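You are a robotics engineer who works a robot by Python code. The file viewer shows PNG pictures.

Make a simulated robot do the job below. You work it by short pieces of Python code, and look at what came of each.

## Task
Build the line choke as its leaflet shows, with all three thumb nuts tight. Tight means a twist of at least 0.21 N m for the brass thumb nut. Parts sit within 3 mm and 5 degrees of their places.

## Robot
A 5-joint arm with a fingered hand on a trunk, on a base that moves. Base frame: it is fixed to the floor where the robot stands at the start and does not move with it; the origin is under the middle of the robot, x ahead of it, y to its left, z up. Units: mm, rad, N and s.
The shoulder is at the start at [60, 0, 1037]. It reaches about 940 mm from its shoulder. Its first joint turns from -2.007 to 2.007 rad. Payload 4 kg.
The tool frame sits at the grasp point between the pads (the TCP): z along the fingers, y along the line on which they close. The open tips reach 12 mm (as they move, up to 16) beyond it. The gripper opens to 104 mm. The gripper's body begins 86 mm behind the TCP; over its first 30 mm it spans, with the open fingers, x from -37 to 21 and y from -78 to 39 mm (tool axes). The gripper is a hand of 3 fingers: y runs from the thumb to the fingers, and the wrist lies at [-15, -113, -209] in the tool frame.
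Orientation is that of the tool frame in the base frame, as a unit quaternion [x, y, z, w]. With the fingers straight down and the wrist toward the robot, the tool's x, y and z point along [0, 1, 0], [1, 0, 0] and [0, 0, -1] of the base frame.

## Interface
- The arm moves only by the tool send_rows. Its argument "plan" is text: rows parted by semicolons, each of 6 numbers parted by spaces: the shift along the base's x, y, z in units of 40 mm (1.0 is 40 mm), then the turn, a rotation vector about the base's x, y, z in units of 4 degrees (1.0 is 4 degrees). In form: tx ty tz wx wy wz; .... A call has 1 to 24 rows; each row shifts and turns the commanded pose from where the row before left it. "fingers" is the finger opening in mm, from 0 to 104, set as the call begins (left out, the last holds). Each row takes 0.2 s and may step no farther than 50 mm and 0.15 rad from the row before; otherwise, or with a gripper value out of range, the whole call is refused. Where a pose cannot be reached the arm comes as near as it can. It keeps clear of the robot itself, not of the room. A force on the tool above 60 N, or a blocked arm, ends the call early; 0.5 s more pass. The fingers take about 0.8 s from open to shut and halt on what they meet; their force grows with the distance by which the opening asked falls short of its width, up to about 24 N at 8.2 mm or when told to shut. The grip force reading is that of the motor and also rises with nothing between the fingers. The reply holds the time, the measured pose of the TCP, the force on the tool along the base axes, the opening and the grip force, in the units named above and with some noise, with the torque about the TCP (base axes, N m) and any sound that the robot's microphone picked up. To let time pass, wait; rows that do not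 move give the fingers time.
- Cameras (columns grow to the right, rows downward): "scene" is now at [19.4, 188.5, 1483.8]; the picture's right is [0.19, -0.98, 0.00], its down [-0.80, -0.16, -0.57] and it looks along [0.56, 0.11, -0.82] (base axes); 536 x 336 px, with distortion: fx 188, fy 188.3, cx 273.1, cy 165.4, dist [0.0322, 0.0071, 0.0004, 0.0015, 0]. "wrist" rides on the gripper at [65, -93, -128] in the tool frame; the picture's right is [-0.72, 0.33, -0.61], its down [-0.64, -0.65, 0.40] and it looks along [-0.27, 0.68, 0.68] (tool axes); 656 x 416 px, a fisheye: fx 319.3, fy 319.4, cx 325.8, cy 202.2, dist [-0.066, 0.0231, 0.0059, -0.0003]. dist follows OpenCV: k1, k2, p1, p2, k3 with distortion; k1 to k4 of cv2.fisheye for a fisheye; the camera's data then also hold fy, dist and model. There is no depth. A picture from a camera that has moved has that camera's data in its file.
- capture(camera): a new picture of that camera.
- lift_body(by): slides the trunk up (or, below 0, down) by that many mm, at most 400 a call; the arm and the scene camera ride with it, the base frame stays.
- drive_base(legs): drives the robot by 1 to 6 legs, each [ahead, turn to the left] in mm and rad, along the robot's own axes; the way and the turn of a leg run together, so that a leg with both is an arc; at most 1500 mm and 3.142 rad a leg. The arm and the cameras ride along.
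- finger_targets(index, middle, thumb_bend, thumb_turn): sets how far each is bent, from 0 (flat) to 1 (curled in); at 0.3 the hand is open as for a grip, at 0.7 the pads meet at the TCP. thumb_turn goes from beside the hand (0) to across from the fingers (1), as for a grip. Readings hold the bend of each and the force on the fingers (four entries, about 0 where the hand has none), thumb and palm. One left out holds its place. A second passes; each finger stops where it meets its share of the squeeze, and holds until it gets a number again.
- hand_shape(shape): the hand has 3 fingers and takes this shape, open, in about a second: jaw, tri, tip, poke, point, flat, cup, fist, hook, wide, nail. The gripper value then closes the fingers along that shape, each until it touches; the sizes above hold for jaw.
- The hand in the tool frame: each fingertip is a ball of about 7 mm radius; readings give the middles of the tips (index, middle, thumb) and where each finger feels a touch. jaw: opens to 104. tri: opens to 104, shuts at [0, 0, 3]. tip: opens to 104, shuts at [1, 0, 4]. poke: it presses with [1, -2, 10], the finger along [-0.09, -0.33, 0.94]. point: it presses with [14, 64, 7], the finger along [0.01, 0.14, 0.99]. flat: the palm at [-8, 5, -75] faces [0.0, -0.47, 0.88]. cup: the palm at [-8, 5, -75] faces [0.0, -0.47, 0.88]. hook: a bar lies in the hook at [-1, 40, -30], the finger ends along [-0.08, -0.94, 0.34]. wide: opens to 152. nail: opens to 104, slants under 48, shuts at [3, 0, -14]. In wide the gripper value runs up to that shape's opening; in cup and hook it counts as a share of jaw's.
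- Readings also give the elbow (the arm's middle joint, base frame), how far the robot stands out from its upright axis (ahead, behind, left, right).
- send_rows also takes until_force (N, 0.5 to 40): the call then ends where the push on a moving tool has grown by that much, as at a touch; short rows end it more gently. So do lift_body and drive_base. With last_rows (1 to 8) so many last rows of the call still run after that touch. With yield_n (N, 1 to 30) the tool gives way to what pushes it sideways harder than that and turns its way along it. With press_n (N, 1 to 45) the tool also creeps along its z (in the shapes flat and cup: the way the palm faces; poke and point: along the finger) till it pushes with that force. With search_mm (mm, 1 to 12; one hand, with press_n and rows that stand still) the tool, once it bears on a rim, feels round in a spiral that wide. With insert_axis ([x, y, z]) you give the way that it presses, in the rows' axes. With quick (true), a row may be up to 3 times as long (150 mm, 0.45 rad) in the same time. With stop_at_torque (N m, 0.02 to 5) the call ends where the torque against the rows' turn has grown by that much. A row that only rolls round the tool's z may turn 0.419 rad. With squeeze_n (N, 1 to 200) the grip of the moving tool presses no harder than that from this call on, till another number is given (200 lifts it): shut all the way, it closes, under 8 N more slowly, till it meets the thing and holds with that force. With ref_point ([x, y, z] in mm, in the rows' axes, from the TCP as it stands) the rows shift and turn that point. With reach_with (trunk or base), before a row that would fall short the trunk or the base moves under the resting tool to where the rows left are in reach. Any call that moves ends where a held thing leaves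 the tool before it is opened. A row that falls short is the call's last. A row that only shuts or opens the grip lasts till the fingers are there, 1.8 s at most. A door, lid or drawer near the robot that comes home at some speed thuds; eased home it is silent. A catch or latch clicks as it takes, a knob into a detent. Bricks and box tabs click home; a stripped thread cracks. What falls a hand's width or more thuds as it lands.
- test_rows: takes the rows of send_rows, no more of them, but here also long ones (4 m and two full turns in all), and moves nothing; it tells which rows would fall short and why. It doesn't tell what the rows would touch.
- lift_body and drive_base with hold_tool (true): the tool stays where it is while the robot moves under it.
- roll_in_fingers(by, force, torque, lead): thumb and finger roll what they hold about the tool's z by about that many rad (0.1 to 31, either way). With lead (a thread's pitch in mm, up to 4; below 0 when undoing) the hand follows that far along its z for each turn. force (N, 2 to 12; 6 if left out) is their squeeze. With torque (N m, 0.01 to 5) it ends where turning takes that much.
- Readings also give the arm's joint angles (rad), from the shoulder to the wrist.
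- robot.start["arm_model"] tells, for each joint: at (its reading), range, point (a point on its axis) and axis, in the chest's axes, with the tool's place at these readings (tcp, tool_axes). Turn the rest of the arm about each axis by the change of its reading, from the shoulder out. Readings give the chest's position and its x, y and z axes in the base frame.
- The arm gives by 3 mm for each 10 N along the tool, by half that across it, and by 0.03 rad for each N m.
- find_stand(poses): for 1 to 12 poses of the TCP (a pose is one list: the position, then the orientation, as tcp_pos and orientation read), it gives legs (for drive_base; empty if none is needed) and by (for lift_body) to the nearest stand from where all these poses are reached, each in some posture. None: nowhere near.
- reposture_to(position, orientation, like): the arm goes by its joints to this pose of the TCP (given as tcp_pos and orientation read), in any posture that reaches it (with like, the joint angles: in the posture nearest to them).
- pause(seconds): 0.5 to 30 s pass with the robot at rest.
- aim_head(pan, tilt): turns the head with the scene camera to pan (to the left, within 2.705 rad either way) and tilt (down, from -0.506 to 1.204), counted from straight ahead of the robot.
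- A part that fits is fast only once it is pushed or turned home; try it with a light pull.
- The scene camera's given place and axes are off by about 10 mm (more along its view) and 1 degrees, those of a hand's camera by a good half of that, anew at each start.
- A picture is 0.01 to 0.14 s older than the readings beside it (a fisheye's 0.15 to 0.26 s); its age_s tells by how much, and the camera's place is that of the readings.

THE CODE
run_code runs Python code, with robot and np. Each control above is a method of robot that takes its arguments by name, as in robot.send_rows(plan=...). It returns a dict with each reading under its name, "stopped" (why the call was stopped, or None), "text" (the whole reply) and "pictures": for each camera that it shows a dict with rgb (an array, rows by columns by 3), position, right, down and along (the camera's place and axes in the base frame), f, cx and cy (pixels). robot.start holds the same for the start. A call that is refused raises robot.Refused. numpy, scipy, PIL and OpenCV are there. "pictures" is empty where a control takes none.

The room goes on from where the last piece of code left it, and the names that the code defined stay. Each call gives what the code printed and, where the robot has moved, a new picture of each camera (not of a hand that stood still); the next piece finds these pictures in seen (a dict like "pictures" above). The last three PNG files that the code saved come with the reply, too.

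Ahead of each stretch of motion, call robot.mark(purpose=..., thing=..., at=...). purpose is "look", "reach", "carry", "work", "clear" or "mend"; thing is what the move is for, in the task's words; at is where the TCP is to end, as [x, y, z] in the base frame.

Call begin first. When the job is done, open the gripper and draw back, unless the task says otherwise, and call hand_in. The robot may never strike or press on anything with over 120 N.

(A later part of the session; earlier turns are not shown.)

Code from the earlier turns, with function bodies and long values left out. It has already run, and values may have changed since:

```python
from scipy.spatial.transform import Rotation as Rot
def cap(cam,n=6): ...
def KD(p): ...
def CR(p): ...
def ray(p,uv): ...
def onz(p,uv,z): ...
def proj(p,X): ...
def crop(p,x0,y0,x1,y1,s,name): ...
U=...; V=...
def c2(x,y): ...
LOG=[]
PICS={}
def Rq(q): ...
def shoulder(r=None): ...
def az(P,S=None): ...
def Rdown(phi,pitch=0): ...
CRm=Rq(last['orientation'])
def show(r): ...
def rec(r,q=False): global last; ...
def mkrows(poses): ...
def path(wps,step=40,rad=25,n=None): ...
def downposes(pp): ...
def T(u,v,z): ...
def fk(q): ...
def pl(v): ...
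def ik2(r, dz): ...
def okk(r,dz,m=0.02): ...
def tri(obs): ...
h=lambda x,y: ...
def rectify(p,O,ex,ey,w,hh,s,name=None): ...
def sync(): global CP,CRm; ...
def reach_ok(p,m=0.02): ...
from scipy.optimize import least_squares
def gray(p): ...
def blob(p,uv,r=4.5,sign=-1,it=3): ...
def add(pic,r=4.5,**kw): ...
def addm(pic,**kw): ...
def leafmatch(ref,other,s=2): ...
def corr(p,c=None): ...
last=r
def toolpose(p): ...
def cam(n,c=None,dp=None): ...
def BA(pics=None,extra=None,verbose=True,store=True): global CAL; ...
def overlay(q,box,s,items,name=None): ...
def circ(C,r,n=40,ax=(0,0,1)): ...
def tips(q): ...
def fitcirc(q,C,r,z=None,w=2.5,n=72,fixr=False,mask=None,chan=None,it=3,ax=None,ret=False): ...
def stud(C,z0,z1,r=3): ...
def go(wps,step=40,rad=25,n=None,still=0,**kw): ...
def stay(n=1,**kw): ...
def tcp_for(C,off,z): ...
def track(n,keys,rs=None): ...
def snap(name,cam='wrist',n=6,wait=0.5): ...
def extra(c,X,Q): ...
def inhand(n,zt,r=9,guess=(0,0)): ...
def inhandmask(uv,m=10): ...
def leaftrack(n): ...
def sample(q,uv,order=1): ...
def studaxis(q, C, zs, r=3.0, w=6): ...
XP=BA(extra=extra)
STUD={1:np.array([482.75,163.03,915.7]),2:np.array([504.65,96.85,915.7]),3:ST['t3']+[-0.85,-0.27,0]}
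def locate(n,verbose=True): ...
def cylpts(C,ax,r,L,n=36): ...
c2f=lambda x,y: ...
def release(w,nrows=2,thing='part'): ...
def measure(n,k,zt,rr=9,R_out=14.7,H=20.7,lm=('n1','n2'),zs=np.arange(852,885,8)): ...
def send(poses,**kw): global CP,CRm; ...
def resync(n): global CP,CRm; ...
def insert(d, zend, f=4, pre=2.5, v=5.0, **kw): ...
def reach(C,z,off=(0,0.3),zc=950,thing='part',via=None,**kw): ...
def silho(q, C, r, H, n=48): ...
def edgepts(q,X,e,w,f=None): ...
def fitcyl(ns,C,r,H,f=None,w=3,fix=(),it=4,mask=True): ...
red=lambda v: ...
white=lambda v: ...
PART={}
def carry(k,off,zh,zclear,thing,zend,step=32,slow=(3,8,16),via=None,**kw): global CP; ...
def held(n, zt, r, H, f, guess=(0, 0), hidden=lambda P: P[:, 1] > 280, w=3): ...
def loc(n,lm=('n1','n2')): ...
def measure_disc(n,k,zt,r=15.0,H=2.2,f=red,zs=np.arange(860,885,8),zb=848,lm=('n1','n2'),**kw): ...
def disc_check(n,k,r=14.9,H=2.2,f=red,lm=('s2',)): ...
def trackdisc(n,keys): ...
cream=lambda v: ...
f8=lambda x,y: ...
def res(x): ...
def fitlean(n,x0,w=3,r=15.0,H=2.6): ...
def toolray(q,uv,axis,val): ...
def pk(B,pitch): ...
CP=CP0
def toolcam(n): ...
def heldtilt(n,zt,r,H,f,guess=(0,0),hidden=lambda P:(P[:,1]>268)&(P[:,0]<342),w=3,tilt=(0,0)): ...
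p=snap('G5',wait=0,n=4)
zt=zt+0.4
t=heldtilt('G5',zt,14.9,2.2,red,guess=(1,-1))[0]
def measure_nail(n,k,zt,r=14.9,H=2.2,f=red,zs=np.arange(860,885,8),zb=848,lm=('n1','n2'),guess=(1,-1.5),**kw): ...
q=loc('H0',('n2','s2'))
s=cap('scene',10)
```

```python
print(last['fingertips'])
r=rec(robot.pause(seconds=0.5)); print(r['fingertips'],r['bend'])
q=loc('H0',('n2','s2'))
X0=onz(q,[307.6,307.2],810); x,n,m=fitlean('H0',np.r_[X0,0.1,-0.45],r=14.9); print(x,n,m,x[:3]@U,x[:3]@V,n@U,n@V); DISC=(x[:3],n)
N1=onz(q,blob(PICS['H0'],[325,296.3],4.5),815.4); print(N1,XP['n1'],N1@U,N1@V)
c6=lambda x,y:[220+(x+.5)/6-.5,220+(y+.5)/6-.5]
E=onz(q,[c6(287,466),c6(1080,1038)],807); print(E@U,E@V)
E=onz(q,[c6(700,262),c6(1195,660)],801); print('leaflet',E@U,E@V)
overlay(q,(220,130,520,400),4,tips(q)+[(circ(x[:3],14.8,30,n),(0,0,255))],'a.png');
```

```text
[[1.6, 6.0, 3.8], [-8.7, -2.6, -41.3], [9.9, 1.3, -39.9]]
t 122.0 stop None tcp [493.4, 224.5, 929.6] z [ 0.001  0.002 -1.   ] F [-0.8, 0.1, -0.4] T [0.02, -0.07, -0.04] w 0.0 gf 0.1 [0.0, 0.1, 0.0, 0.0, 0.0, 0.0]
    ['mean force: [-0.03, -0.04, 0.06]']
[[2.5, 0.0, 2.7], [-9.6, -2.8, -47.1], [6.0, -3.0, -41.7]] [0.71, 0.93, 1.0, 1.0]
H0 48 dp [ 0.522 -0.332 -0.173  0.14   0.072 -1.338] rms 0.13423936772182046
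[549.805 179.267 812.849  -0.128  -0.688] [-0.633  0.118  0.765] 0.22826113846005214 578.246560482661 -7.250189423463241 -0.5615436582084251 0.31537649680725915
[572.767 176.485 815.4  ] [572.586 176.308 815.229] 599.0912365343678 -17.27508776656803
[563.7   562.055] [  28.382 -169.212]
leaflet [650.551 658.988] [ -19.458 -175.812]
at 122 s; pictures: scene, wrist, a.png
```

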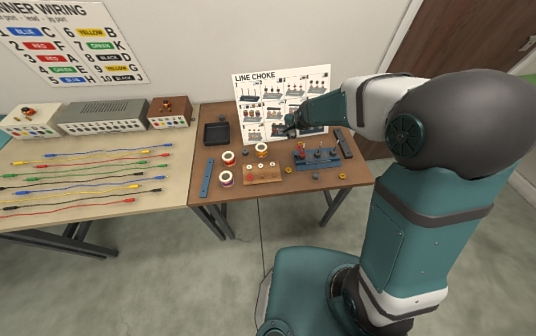

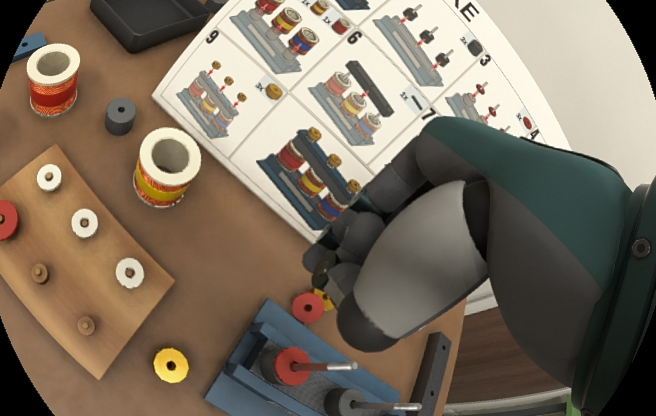

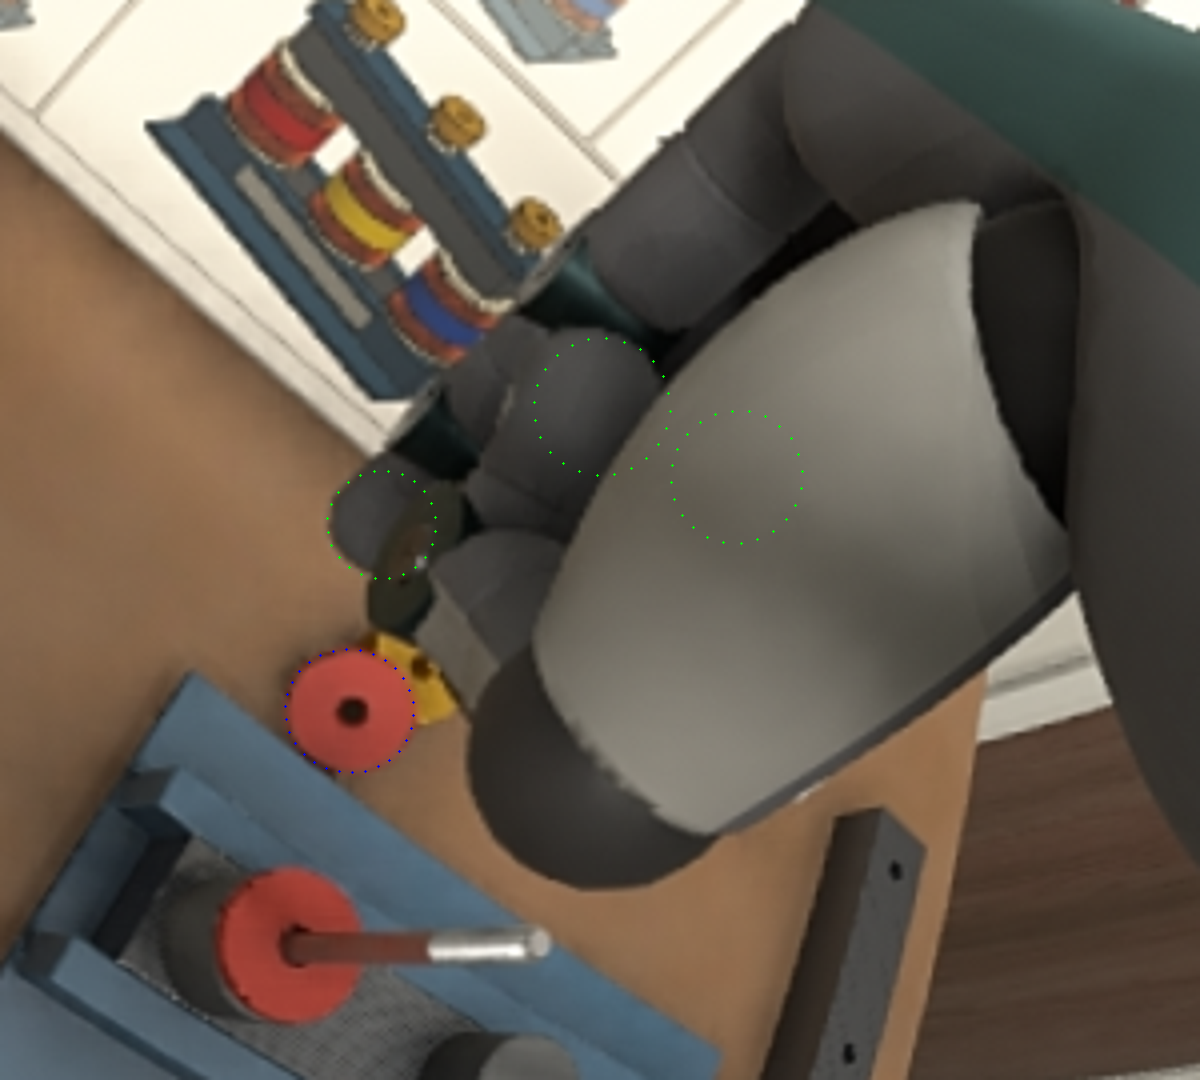

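```python
resync('H0')
robot.mark(purpose='mend',thing='push the fallen red gap disc to open table',at=list(T(574,50,812)))
B0=CP+CRm@[2,0.5,3]; CP0=CP.copy(); CP=B0
pp=path([T(573,-35,926),T(573,-35,826)],step=30,rad=30); CP=CP0
r=send([pk(p,0.17*min(1,(i+1)/4)) for i,p in enumerate(pp)]+[pk(pp[-1],0.17)])
q=loc('H1',('n2','s2')); trackdisc('H1',['w3','w2']); q=locate('H1'); B=q['P']+q['R']@[2,0.5,3]; print(B@U,B@V,B[2])
crop(PICS['H1'],150,130,450,400,4,'a.png')
```

```text
t 124.1 stop None tcp [553.7, 148.7, 830.2] z [-0.165 -0.043 -0.985] F [0.2, -0.1, 0.0] T [0.0, 0.01, 0.01] w 0.0 gf 0.2 [0.0, 0.0, 0.0, 0.0, 0.1, 0.0]
    ["joints allow a turn about the tool's z of: [0.0, 0.0]"]
H1 28 dp [ 0.126  0.318  1.486  0.154  0.578 -0.344] rms 0.1416883951824634
H1 28 dp [ 0.126  0.318  1.486  0.154  0.578 -0.344] rms 0.1416883951824634
572.7509417631378 -34.903761245183645 827.6232636904246
at 124 s; pictures: scene, wrist, a.png
```

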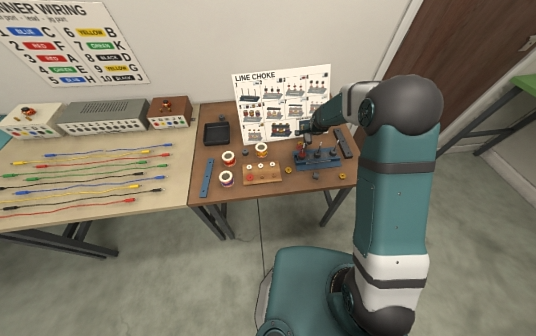

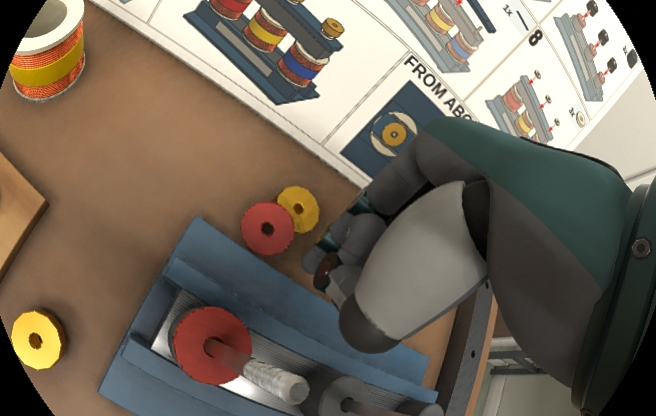

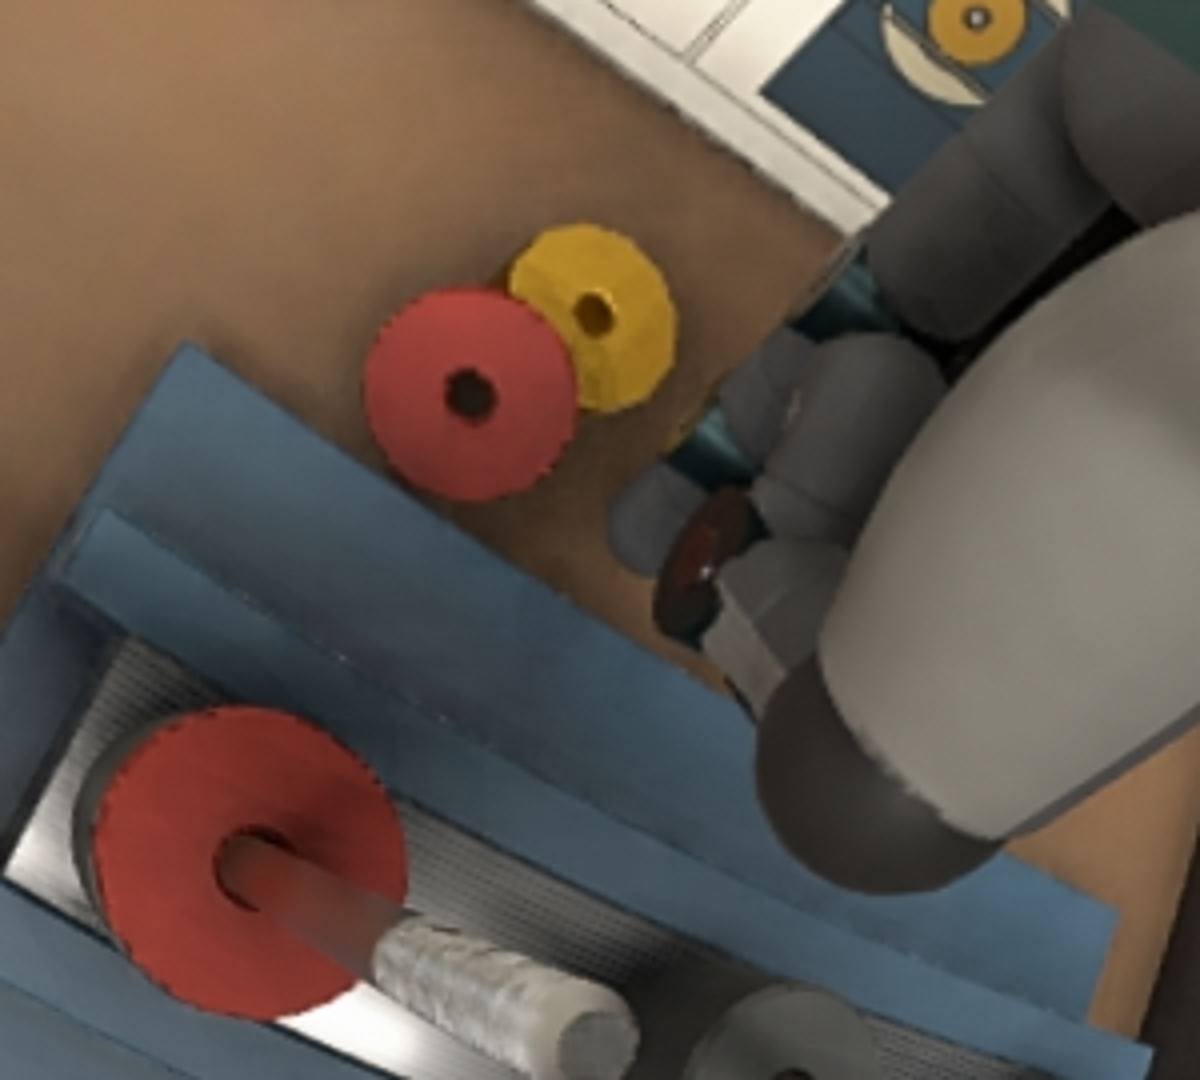

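```python
CP=CP+[0,0,1.3]
poses=[pk(T(573,-35,z),0.17) for z in (822,817,812.5)]+[pk(T(573,-33,809.3),0.17)]
for v in np.arange(-29,52,4.6):
    poses.append(pk(T(np.interp(v,[-5,15,50],[573,577,577]),v,808.8),0.17))
r=send(poses,until_force=3)
p=snap('H2'); crop(p,150,130,450,400,4,'a.png')
```

```text
t 126.6 stop stopped in row 10: the force on the tool changed by as much as was asked; the commanded pose now lies on the row's line, as far along as the tool got tcp [548.1, 169.6, 811.7] z [-0.16  -0.044 -0.986] F [-0.7, 0.0, 2.3] T [0.05, 0.01, -0.02] w 0.0 gf 0.1 [3.0, 0.1, 0.0, 0.0, 0.1, 0.0]
    ['touch: [[5.4, 3.0, 10.3], -, -]', "joints allow a turn about the tool's z of: [0.0, 0.0]", "stopped in row 10: the force on the tool changed by as much as was asked; the commanded pose now lies on the row's line, as far along as the tool got"]
at 127 s; pictures: scene, wrist, a.png
```

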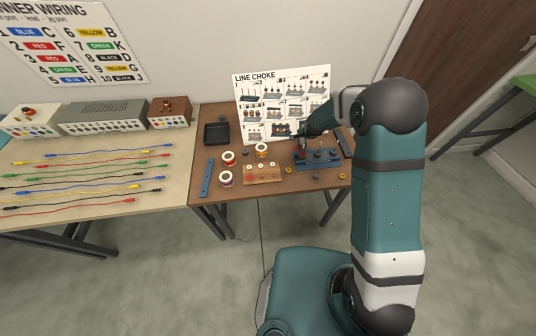

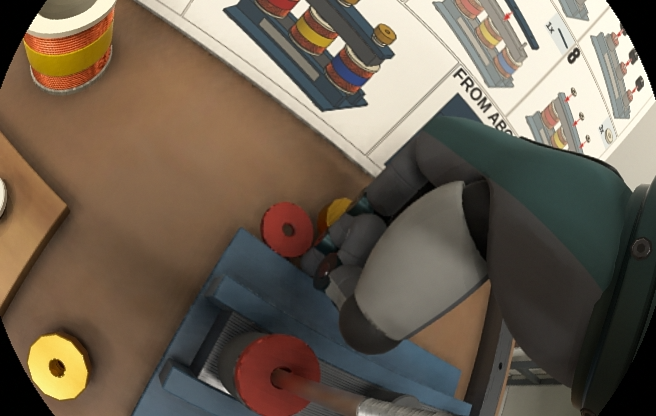

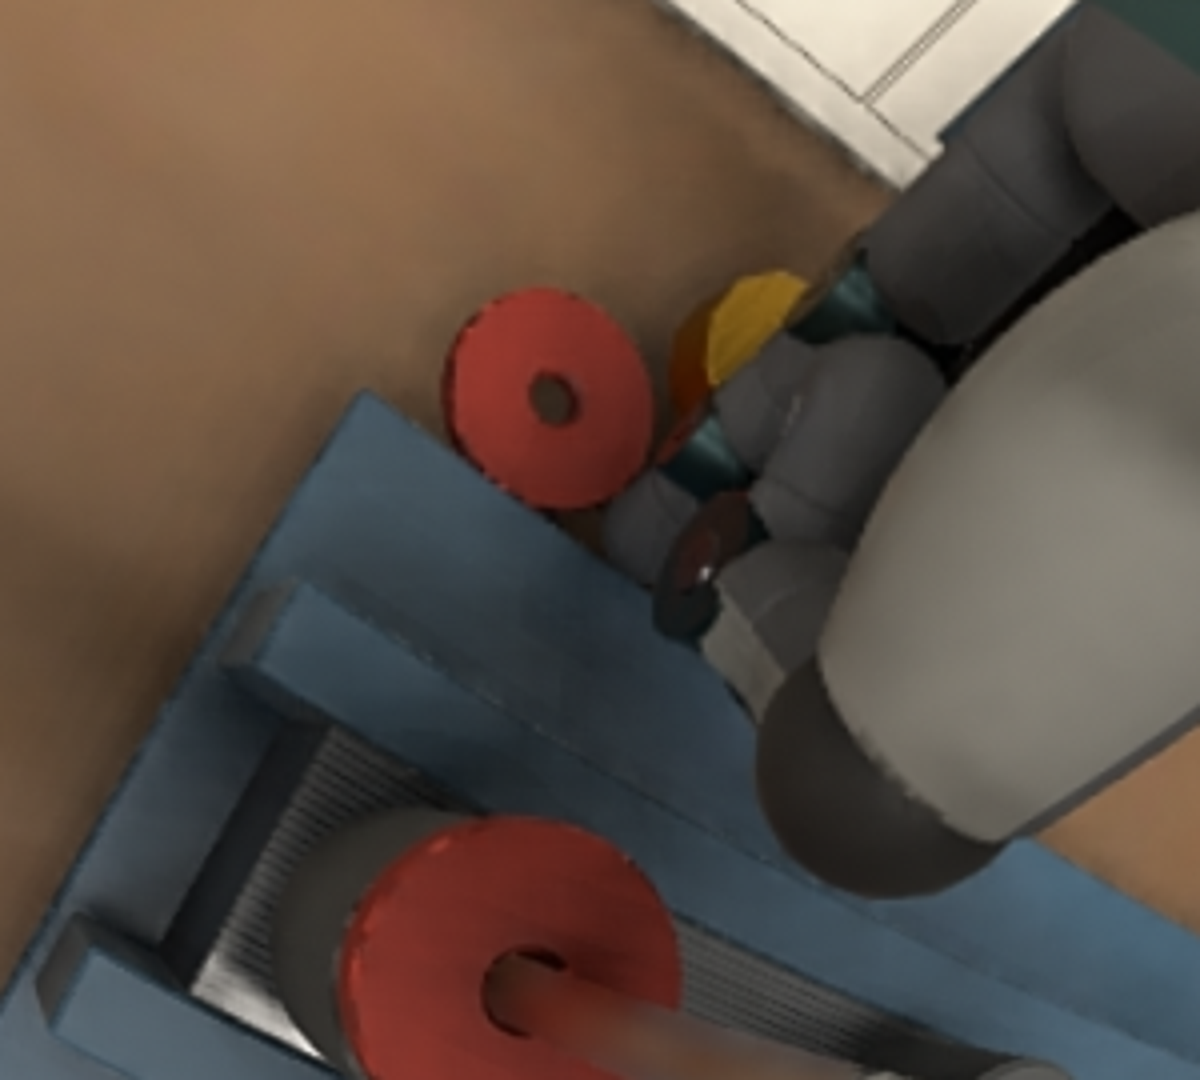

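```python
leaftrack('H2'); q=locate('H2'); B=q['P']+q['R']@[2,0.5,3]; print(B@U,B@V,B[2]); Bc=CP+CRm@[2,0.5,3]; print(Bc@U,Bc@V,Bc[2])
x,m,nn=fitcyl(['H2'],onz(q,[288,229],804),14.9,2.2,red,fix=(2,3,4),mask=False); print(x[:3]@U,x[:3]@V,m)
ud=x[:3]@U+(Bc-B)@U
poses=[]
for v in np.arange(Bc@V+2,52,4.6):
    poses.append(pk(T(np.interp(v,[Bc@V,Bc@V+12,50],[573,ud+0.5,ud]),v,Bc[2]+1.0),0.17))
r=send(poses,until_force=3.5)
p=snap('H3'); crop(p,150,130,450,400,4,'a.png')
```

```text
H2 25 dp [-0.43   0.187 -0.337  0.226  0.183 -0.128] rms 0.3997588388980986
572.7917202580555 -13.817739268364342 807.7512220599973
572.9721607406738 -13.852599739581592 808.8
580.134694849337 6.004543131207992 0.16920818144435845
t 128.9 stop stopped in row 9: the force on the tool changed by as much as was asked; the commanded pose now lies on the row's line, as far along as the tool got tcp [544.8, 199.9, 811.9] z [-0.159 -0.05  -0.986] F [0.1, 0.0, 1.1] T [-0.02, 0.02, -0.01] w 0.0 gf 0.1 [1.2, 0.0, 0.0, 0.1, 0.1, 0.1]
    ['touch: [[4.9, 3.5, 10.7], -, -]', "joints allow a turn about the tool's z of: [0.0, 0.0]", "stopped in row 9: the force on the tool changed by as much as was asked; the commanded pose now lies on the row's line, as far along as the tool got"]
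at 129 s; pictures: scene, wrist, a.png
```

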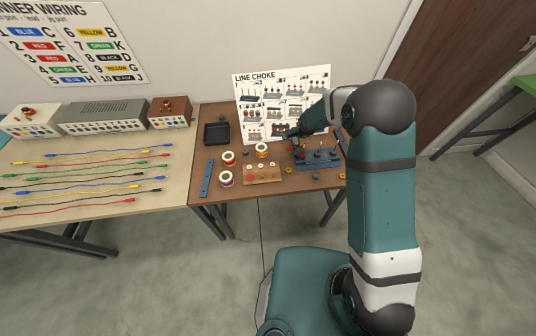

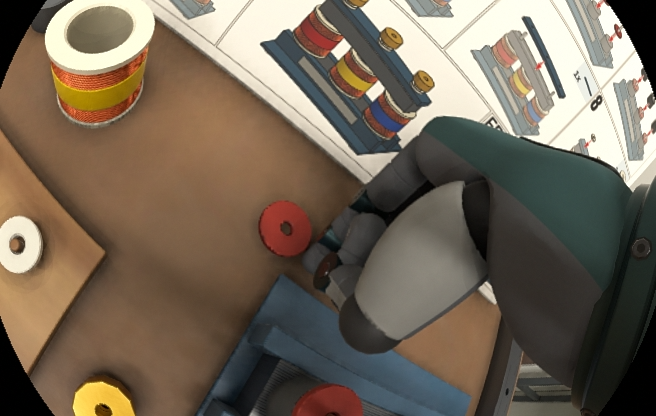

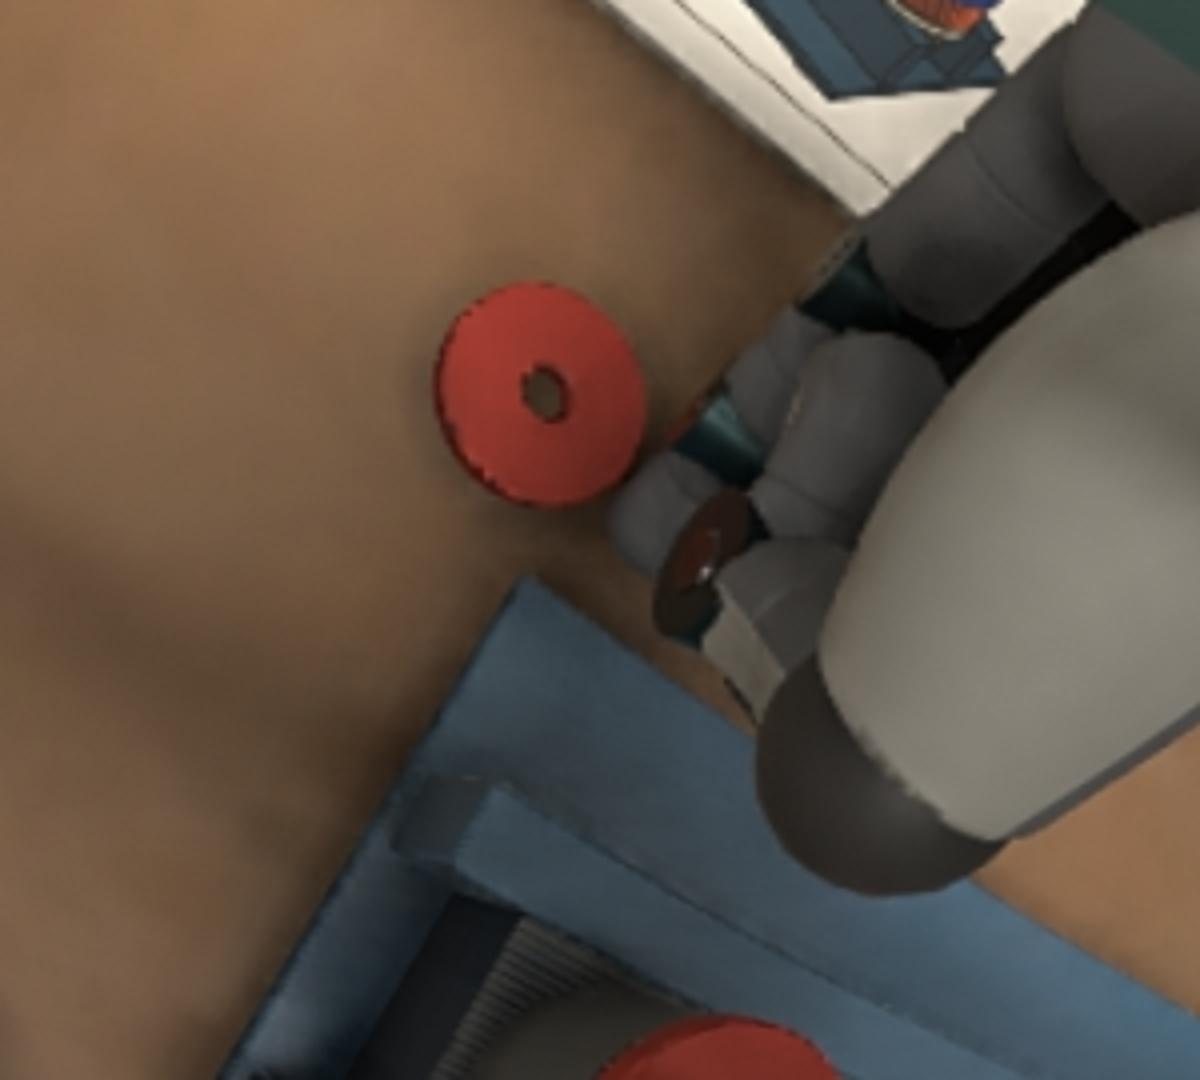

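```python
leaftrack('H3'); q=locate('H3'); B=q['P']+q['R']@[2,0.5,3]; print(B@U,B@V,B[2]); Bc=CP+CRm@[2,0.5,3]
x,m,nn=fitcyl(['H3'],onz(q,[285,228],804),14.9,2.2,red,fix=(2,3,4),mask=False); print(x[:3]@U,x[:3]@V,m)
ud=x[:3]@U+(Bc-B)@U
poses=[pk(T(np.interp(v,[Bc@V,Bc@V+8],[Bc@U,ud]),v,Bc[2]+0.9),0.17) for v in np.arange(Bc@V+1,43,4)]
r=send(poses,until_force=5)
G=tcp_for(T(x[:3]@U,62,0),(1.3,0),845)
pp=path([CP+[0,0,25],G],step=14,rad=12); n=len(pp)
r=send([(p,Rdown(az(p),0.17*(1-(i+1)/n))) for i,p in enumerate(pp)])
r=rec(robot.hand_shape(shape='nail'))
q=loc('H4',('n2','s2')); crop(PICS['H4'],150,130,450,400,4,'a.png')
```

```text
H3 25 dp [ 0.11   0.301 -0.046  0.144  0.084 -0.111] rms 0.18027770338722196
580.4730948216155 16.176316809715896 808.5110448929724
587.053326365388 37.48139328380207 0.08744297593014316
t 130.8 stop None tcp [544.5, 224.5, 811.5] z [-0.157 -0.056 -0.986] F [0.4, -0.5, -0.8] T [0.0, -0.03, 0.02] w 0.0 gf 0.0 [0.1, 0.0, 0.0, 0.0, 0.1, 0.0]
    ["joints allow a turn about the tool's z of: [0.0, 0.0]"]
t 132.1 stop None tcp [536.4, 243.7, 844.7] z [-0.009  0.008 -1.   ] F [0.1, 0.0, -0.1] T [-0.03, -0.01, -0.02] w 0.0 gf 0.1 [0.0, 0.0, 0.1, 0.0, 0.1, 0.1]
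    ["joints allow a turn about the tool's z of: [0.0, 0.0]"]
t 133.0 stop None tcp [536.4, 243.9, 844.5] z [-0.012  0.008 -1.   ] F [0.5, 0.6, 0.3] T [-0.01, 0.01, 0.01] w 93.4 gf 0.0 [0.0, 0.1, 0.1, 0.0, 0.0, 0.0]
H4 45 dp [-0.179  0.682 -0.021 -0.205 -0.383 -0.564] rms 0.23173995713652662
at 133 s; pictures: scene, wrist, a.png
```

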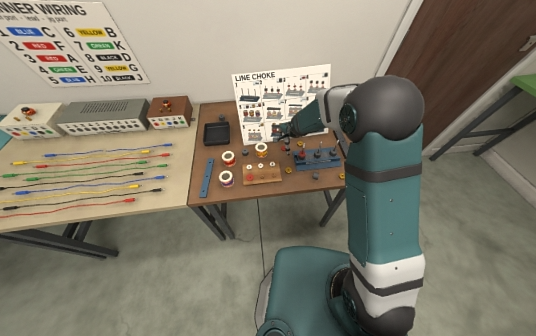

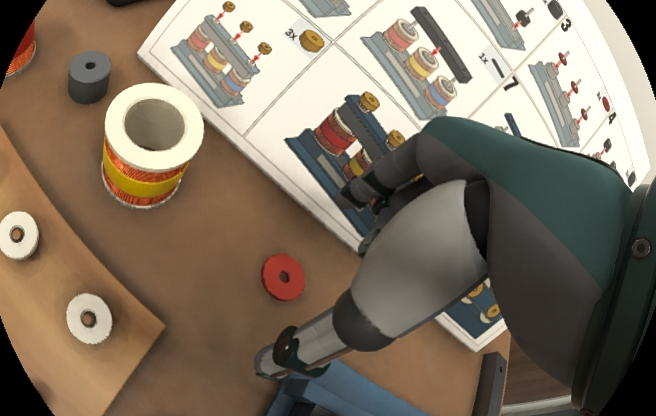

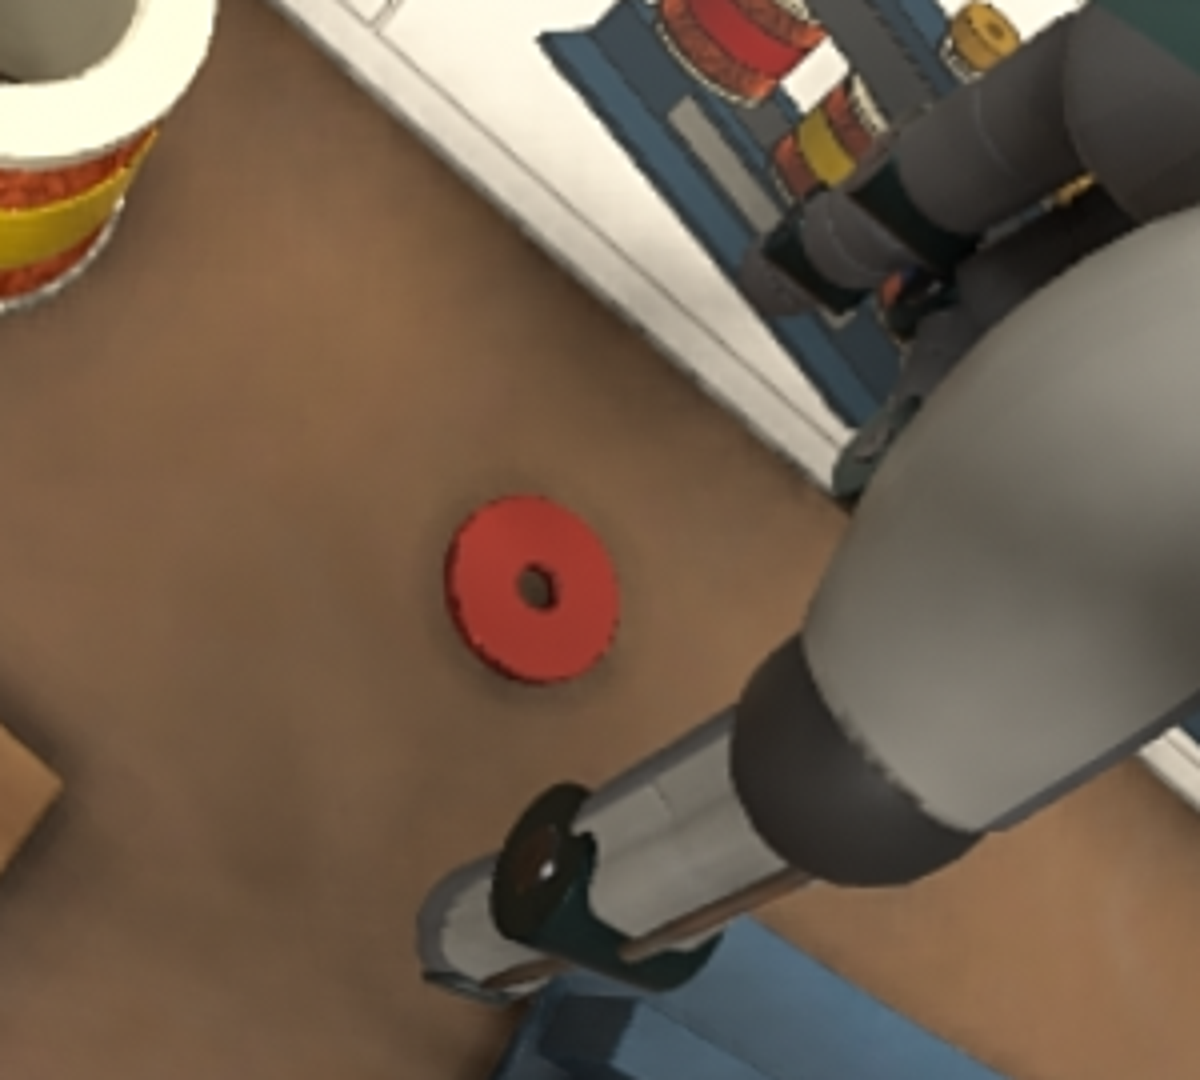

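```python
trackdisc('H4',['w2','w3']); q=locate('H4'); resync('H4')
x,m,nn=fitcyl(['H4'],onz(q,[284,277],804),14.9,2.2,red,fix=(2,3,4),mask=False); print(x,m,nn,x[:3]@U,x[:3]@V); PART['rf']=x
G=tcp_for(x[:3],(3.2,-0.8),800)
robot.mark(purpose='reach',thing='red gap disc',at=[G[0],G[1],794])
r=stay(2,fingers=40)
r=go([G+[0,0,20],G],step=12,rad=8,still=2); print(r['fingertips'],r['bend'])
q=loc('H5',('s2',)); trackdisc('H5',['w2','w3']); q=locate('H5')
t,m,nn=held('H5',q['P'][2]-804,14.9,2.2,red,guess=(3,-0.8),hidden=lambda P:(P[:,0]>298)&(P[:,1]>280)); print(t,m,nn,q['P']-CP)
crop(PICS['H5'],250,180,400,340,7,'a.png')
```

```text
H4 46 dp [-0.521  0.689  0.172 -1.137  0.454 -1.718] rms 0.23510775417476654
[538.571 246.313 804.     14.9     2.2  ] 0.06011334650757583 51 589.1919955594204 59.84331779185095
t 135.1 stop None tcp [536.5, 243.9, 844.5] z [-0.012  0.008 -1.   ] F [-0.8, -0.2, 0.4] T [0.01, -0.01, 0.01] w 40.8 gf 0.1 [0.1, 0.1, 0.0, 0.0, 0.0, 0.1]
    ['mean force: [0.11, -0.02, 0.23]', "joints allow a turn about the tool's z of: [0.0, 0.0]"]
t 136.9 stop None tcp [540.9, 242.8, 798.8] z [ 0.002 -0.001 -1.   ] F [-0.6, 0.4, 0.4] T [-0.01, -0.02, 0.02] w 41.0 gf 0.0 [0.1, 0.1, 0.0, 0.0, 0.0, 0.0]
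    ['mean force: [0.0, -0.04, 0.0]', "joints allow a turn about the tool's z of: [0.0, 0.0]"]
[[1.4, 26.6, -14.6], [-9.6, -2.8, -47.1], [0.9, -28.4, -15.2]] [0.65, 0.93, 0.42, 1.0]
H5 31 dp [-0.441  0.427  0.926  0.592 -0.742  0.197] rms 0.21418955408934864
H5 32 dp [-1.057  0.605  1.162  0.042  0.804 -1.806] rms 0.2431805897612061
[ 3.175 -0.859 -3.651] 0.14266626038752328 49 [-0.316  0.203  0.349]
at 137 s; pictures: scene, wrist, a.png
```

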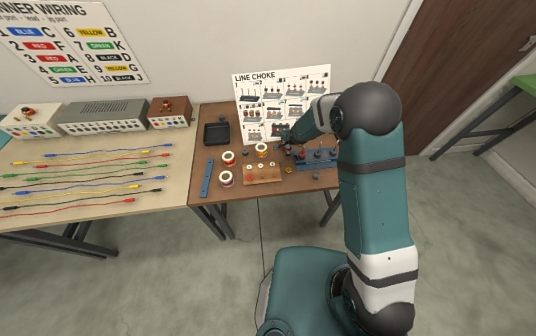

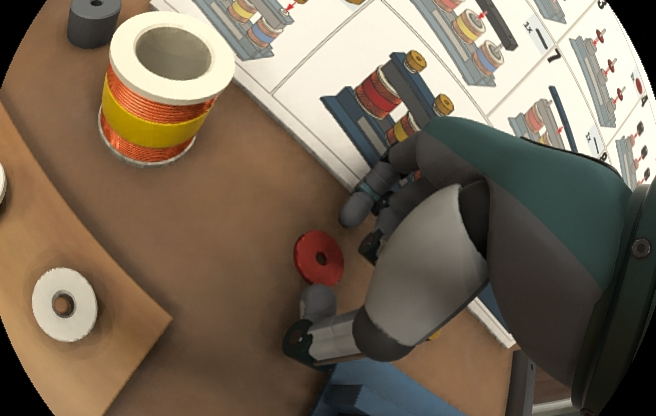

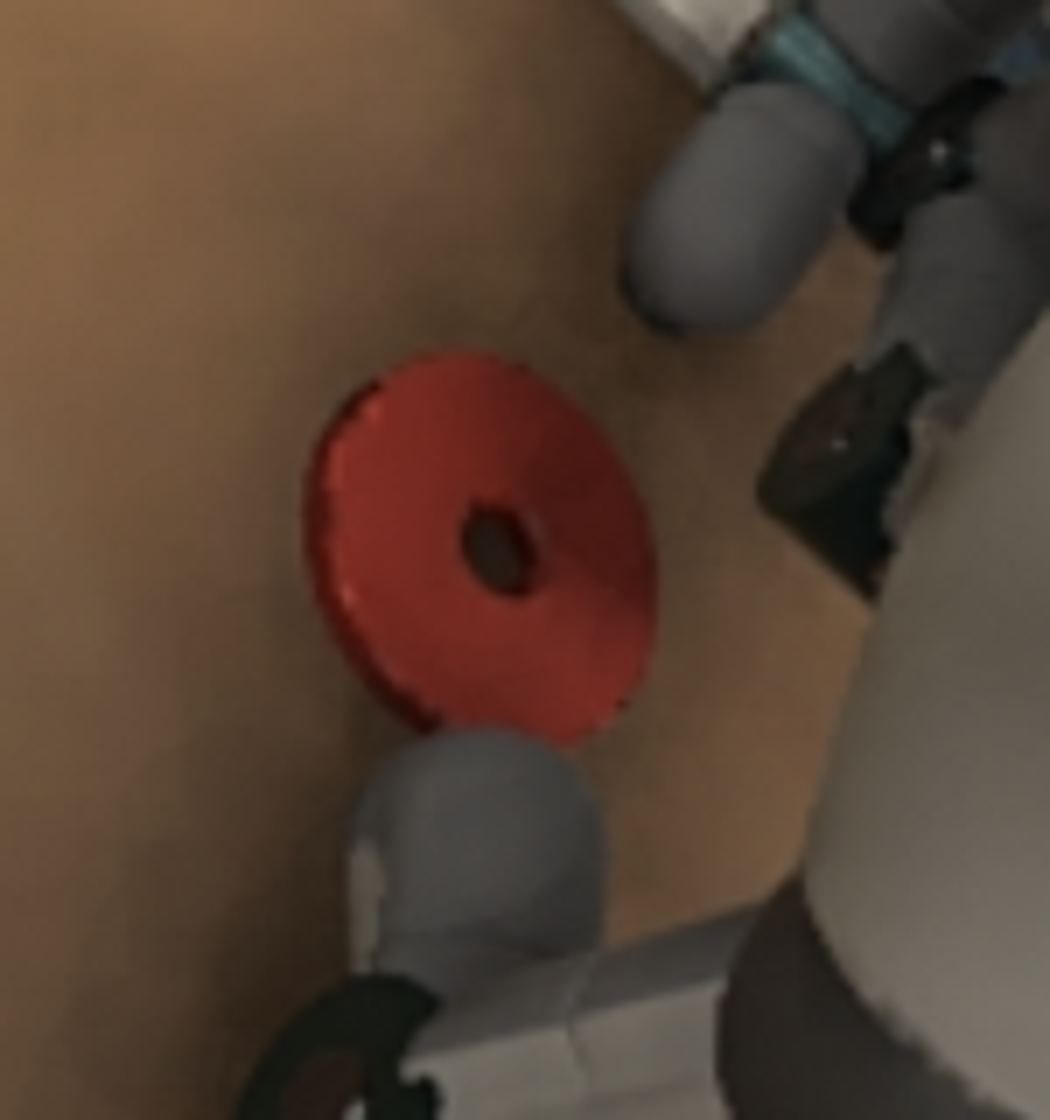

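```python
r=go([CP+[0,0,-8.5]],n=4,until_force=2.5)
Rkeep=CRm.copy(); Pk=CP.copy()
r=stay(1,press_n=3)
r=stay(1,fingers=0,squeeze_n=5,press_n=3); print(r['fingertips'])
p=snap('H6',wait=0.1,n=4); leaftrack('H6'); trackdisc('H6',['w3']); q=locate('H6'); zt=q['P'][2]-804; print(zt,heldtilt('H6',zt,14.9,2.2,red,guess=(3,-1)))
robot.mark(purpose='carry',thing='red gap disc onto middle stud',at=[STUD[2][0],STUD[2][1],895])
r=send([(CP+[0,0,s],CRm) for s in (3,8,14,14)]); print(r['fingertips'])
p=snap('H7',wait=0.1,n=4); print(heldtilt('H7',zt,14.9,2.2,red,guess=(3,-1))); crop(p,250,180,400,340,7,'a.png')
```

```text
t 138.4 stop stopped in row 4: the force on the tool changed by as much as was asked; the commanded pose now lies on the row's line, as far along as the tool got tcp [540.7, 243.7, 793.0] z [ 0.003  0.001 -1.   ] F [0.2, -0.7, 1.6] T [0.05, -0.04, 0.02] w 40.9 gf 0.1 [1.6, 0.1, 0.1, 0.0, 0.0, 0.0]
    ['touch: [[4.9, 23.2, -6.5], -, -]', "joints allow a turn about the tool's z of: [0.0, 0.0]", "stopped in row 4: the force on the tool changed by as much as was asked; the commanded pose now lies on the row's line, as far along as the tool got"]
t 138.8 stop None tcp [540.6, 243.7, 793.1] z [ 0.003 -0.002 -1.   ] F [-1.3, -0.8, 1.7] T [0.01, -0.03, -0.01] w 41.0 gf 0.0 [1.7, 0.0, 0.0, 0.1, 0.0, 0.0]
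    ['touch: [[5.3, 23.1, -7.0], -, -]', "joints allow a turn about the tool's z of: [0.0, 0.0]"]
t 140.5 stop None tcp [541.2, 243.8, 793.1] z [ 0.003 -0.002 -1.   ] F [-0.4, -1.1, 3.7] T [0.02, -0.02, 0.0] w 23.1 gf 4.8 [7.7, 0.1, 0.0, 0.0, 7.8, 0.0]
    ['touch: [[1.7, 12.7, -8.2], -, [-0.1, -14.8, -8.8]]', "joints allow a turn about the tool's z of: [0.0, 0.0]"]
[[2.2, 18.1, -12.9], [-8.9, -2.8, -52.9], [2.5, -20.9, -15.1]]
H6 21 dp [-0.428 -0.357  0.075  0.569  0.209 -0.848] rms 0.2354781382760806
-9.980620344121007 (array([ 4.225, -1.984, -9.981]), array([-0.026, -0.014, -1.   ]), np.float64(0.13603876946235083), np.int64(47))
t 141.5 stop None tcp [541.1, 242.7, 806.8] z [ 0.003 -0.002 -1.   ] F [0.1, -0.4, -0.2] T [-0.01, 0.04, -0.01] w 22.2 gf 3.9 [5.3, 0.1, 0.0, 0.0, 5.2, 0.1]
    ['touch: [[0.9, 14.3, -7.8], -, [-1.2, -15.2, -7.0]]', "joints allow a turn about the tool's z of: [0.0, 0.0]"]
[[2.2, 18.1, -12.9], [-8.3, -2.6, -55.9], [2.2, -20.2, -15.4]]
(array([ 4.948, -2.444, -9.981]), array([ 0.023,  0.009, -1.   ]), np.float64(0.09540077147701531), np.int64(47))
at 142 s; pictures: scene, wrist, a.png
```

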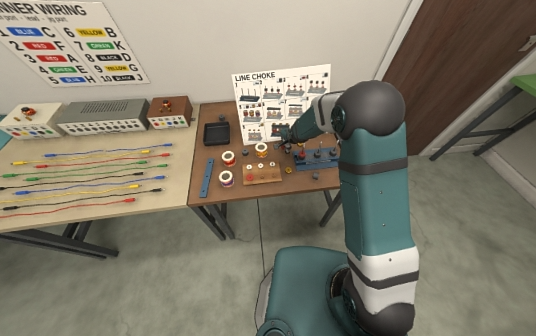

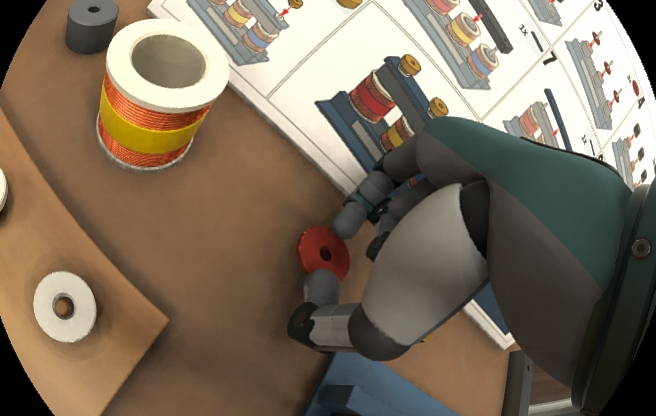

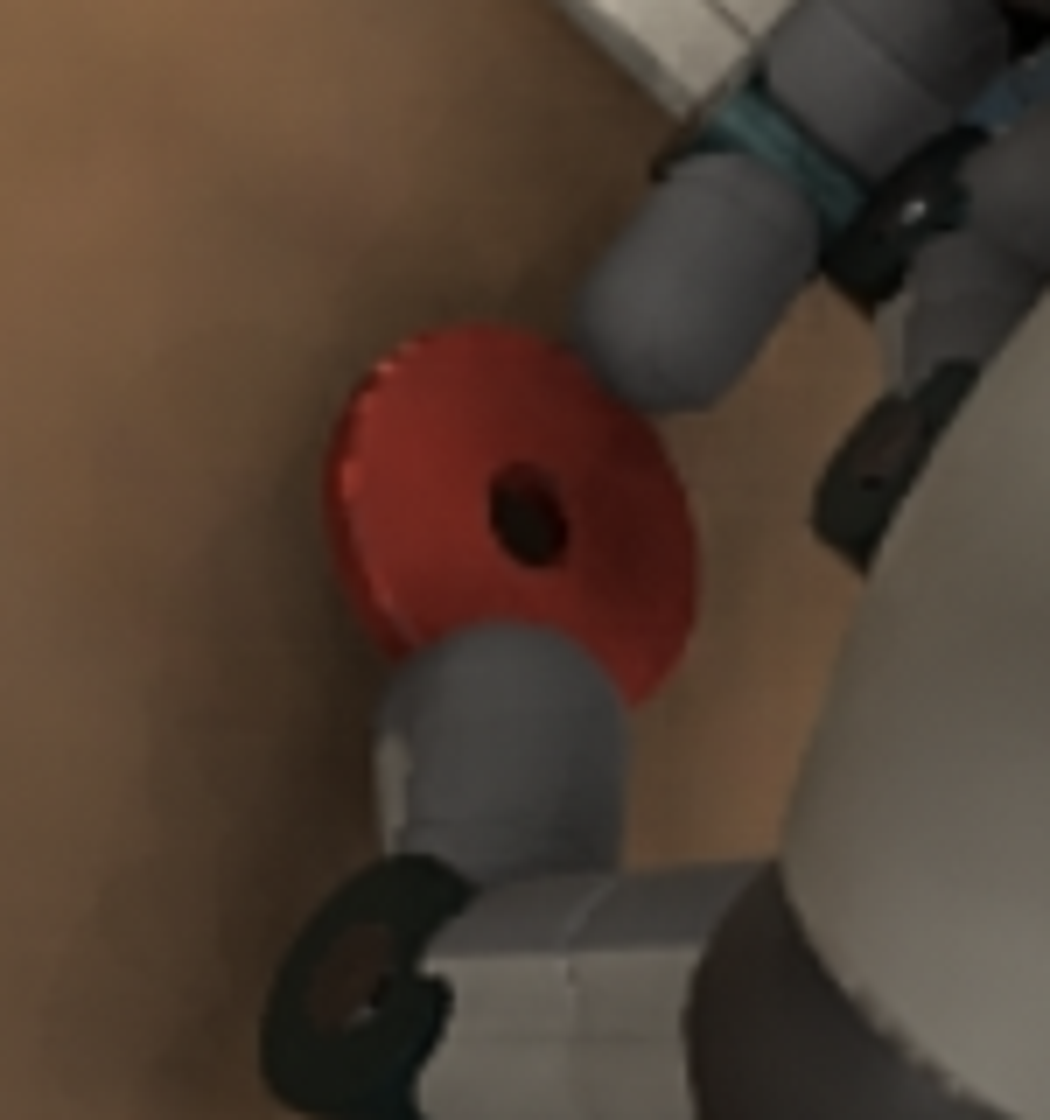

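```python
def slowpath(wps,v=6.0,rad=15):
    pp=path(wps,step=1.0,rad=rad); pts=np.array([CP]+pp); s=np.r_[0,np.cumsum(np.linalg.norm(np.diff(pts,axis=0),axis=1))]; L=s[-1]
    n=2
    while True:
        w=np.minimum(1,np.minimum((np.arange(n)+.7)/2.5,(n-np.arange(n)-.3)/2.5))
        if L*w.max()/w.sum()<=v: break
        n+=1
    return [np.array([np.interp(x,s,pts[:,k]) for k in range(3)]) for x in np.cumsum(w)/w.sum()*L]
r=send(downposes(slowpath([CP+[0,0,30]])))
p=snap('H8',wait=0.3,n=4); print(heldtilt('H8',zt,14.9,2.2,red,guess=(4.9,-2.4))); crop(p,250,180,400,340,7,'a.png')
```

```text
t 143.6 stop None tcp [541.5, 244.0, 836.8] z [ 0.003 -0.002 -1.   ] F [0.2, -0.1, 0.7] T [-0.01, -0.01, -0.04] w 22.2 gf 4.2 [5.2, 0.0, 0.0, 0.0, 5.4, 0.1]
    ['touch: [[0.4, 14.1, -7.8], -, [-1.6, -15.0, -7.3]]', "joints allow a turn about the tool's z of: [0.0, 0.0]"]
(array([ 4.953, -2.646, -9.981]), array([ 0.032,  0.004, -0.999]), np.float64(0.19301327976772242), np.int64(47))
at 144 s; pictures: scene, wrist, a.png
```

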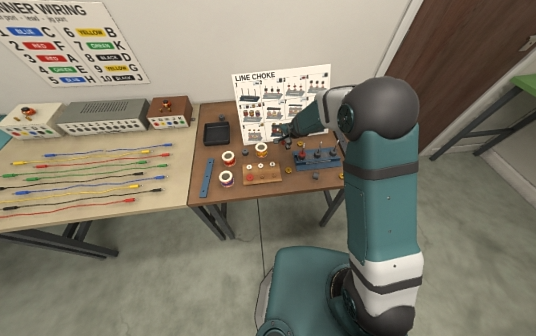

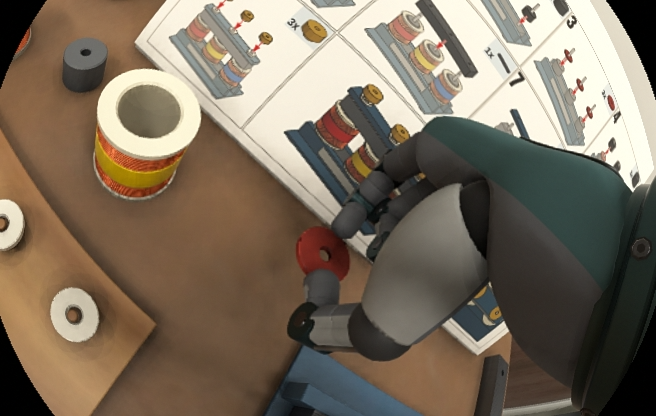

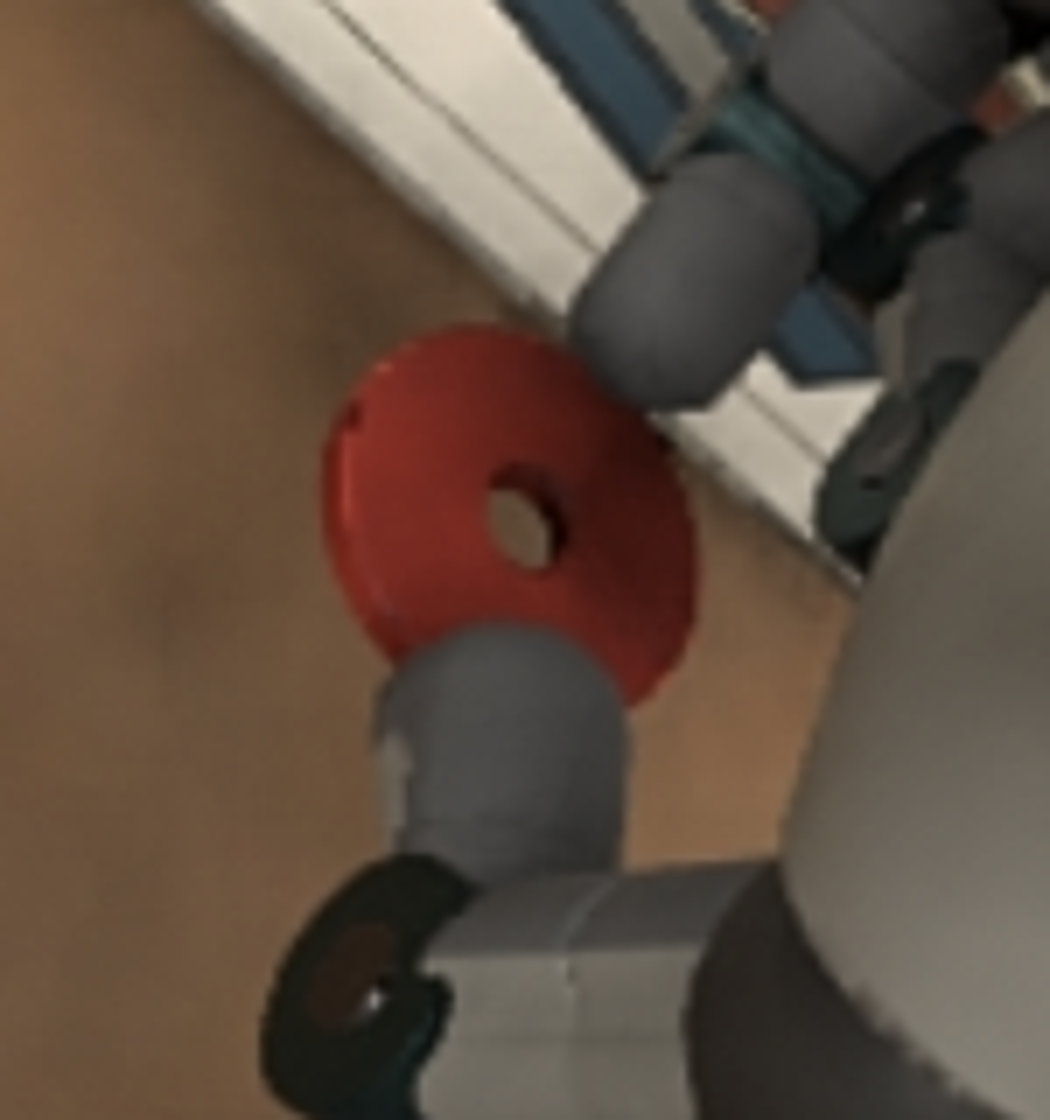

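```python
r=send(downposes(slowpath([[CP[0],CP[1],921]])))
p=snap('H9',wait=0.3,n=4); print(heldtilt('H9',zt,14.9,2.2,red,guess=(4.9,-2.4))); crop(p,250,180,400,340,7,'a.png')
```

```text
t 147.2 stop None tcp [540.8, 242.7, 919.4] z [ 0.003 -0.002 -1.   ] F [-0.3, 0.2, 0.7] T [0.0, -0.01, 0.04] w 22.8 gf 4.5 [6.0, 0.0, 0.0, 0.0, 6.1, 0.1]
    ['touch: [[-0.3, 13.1, -8.1], -, [-0.5, -15.7, -7.4]]', "joints allow a turn about the tool's z of: [0.0, 0.0]"]
(array([ 5.276, -3.535, -9.981]), array([ 0.055, -0.036, -0.998]), np.float64(0.15734202141536802), np.int64(46))
at 147 s; pictures: scene, wrist, a.png
```

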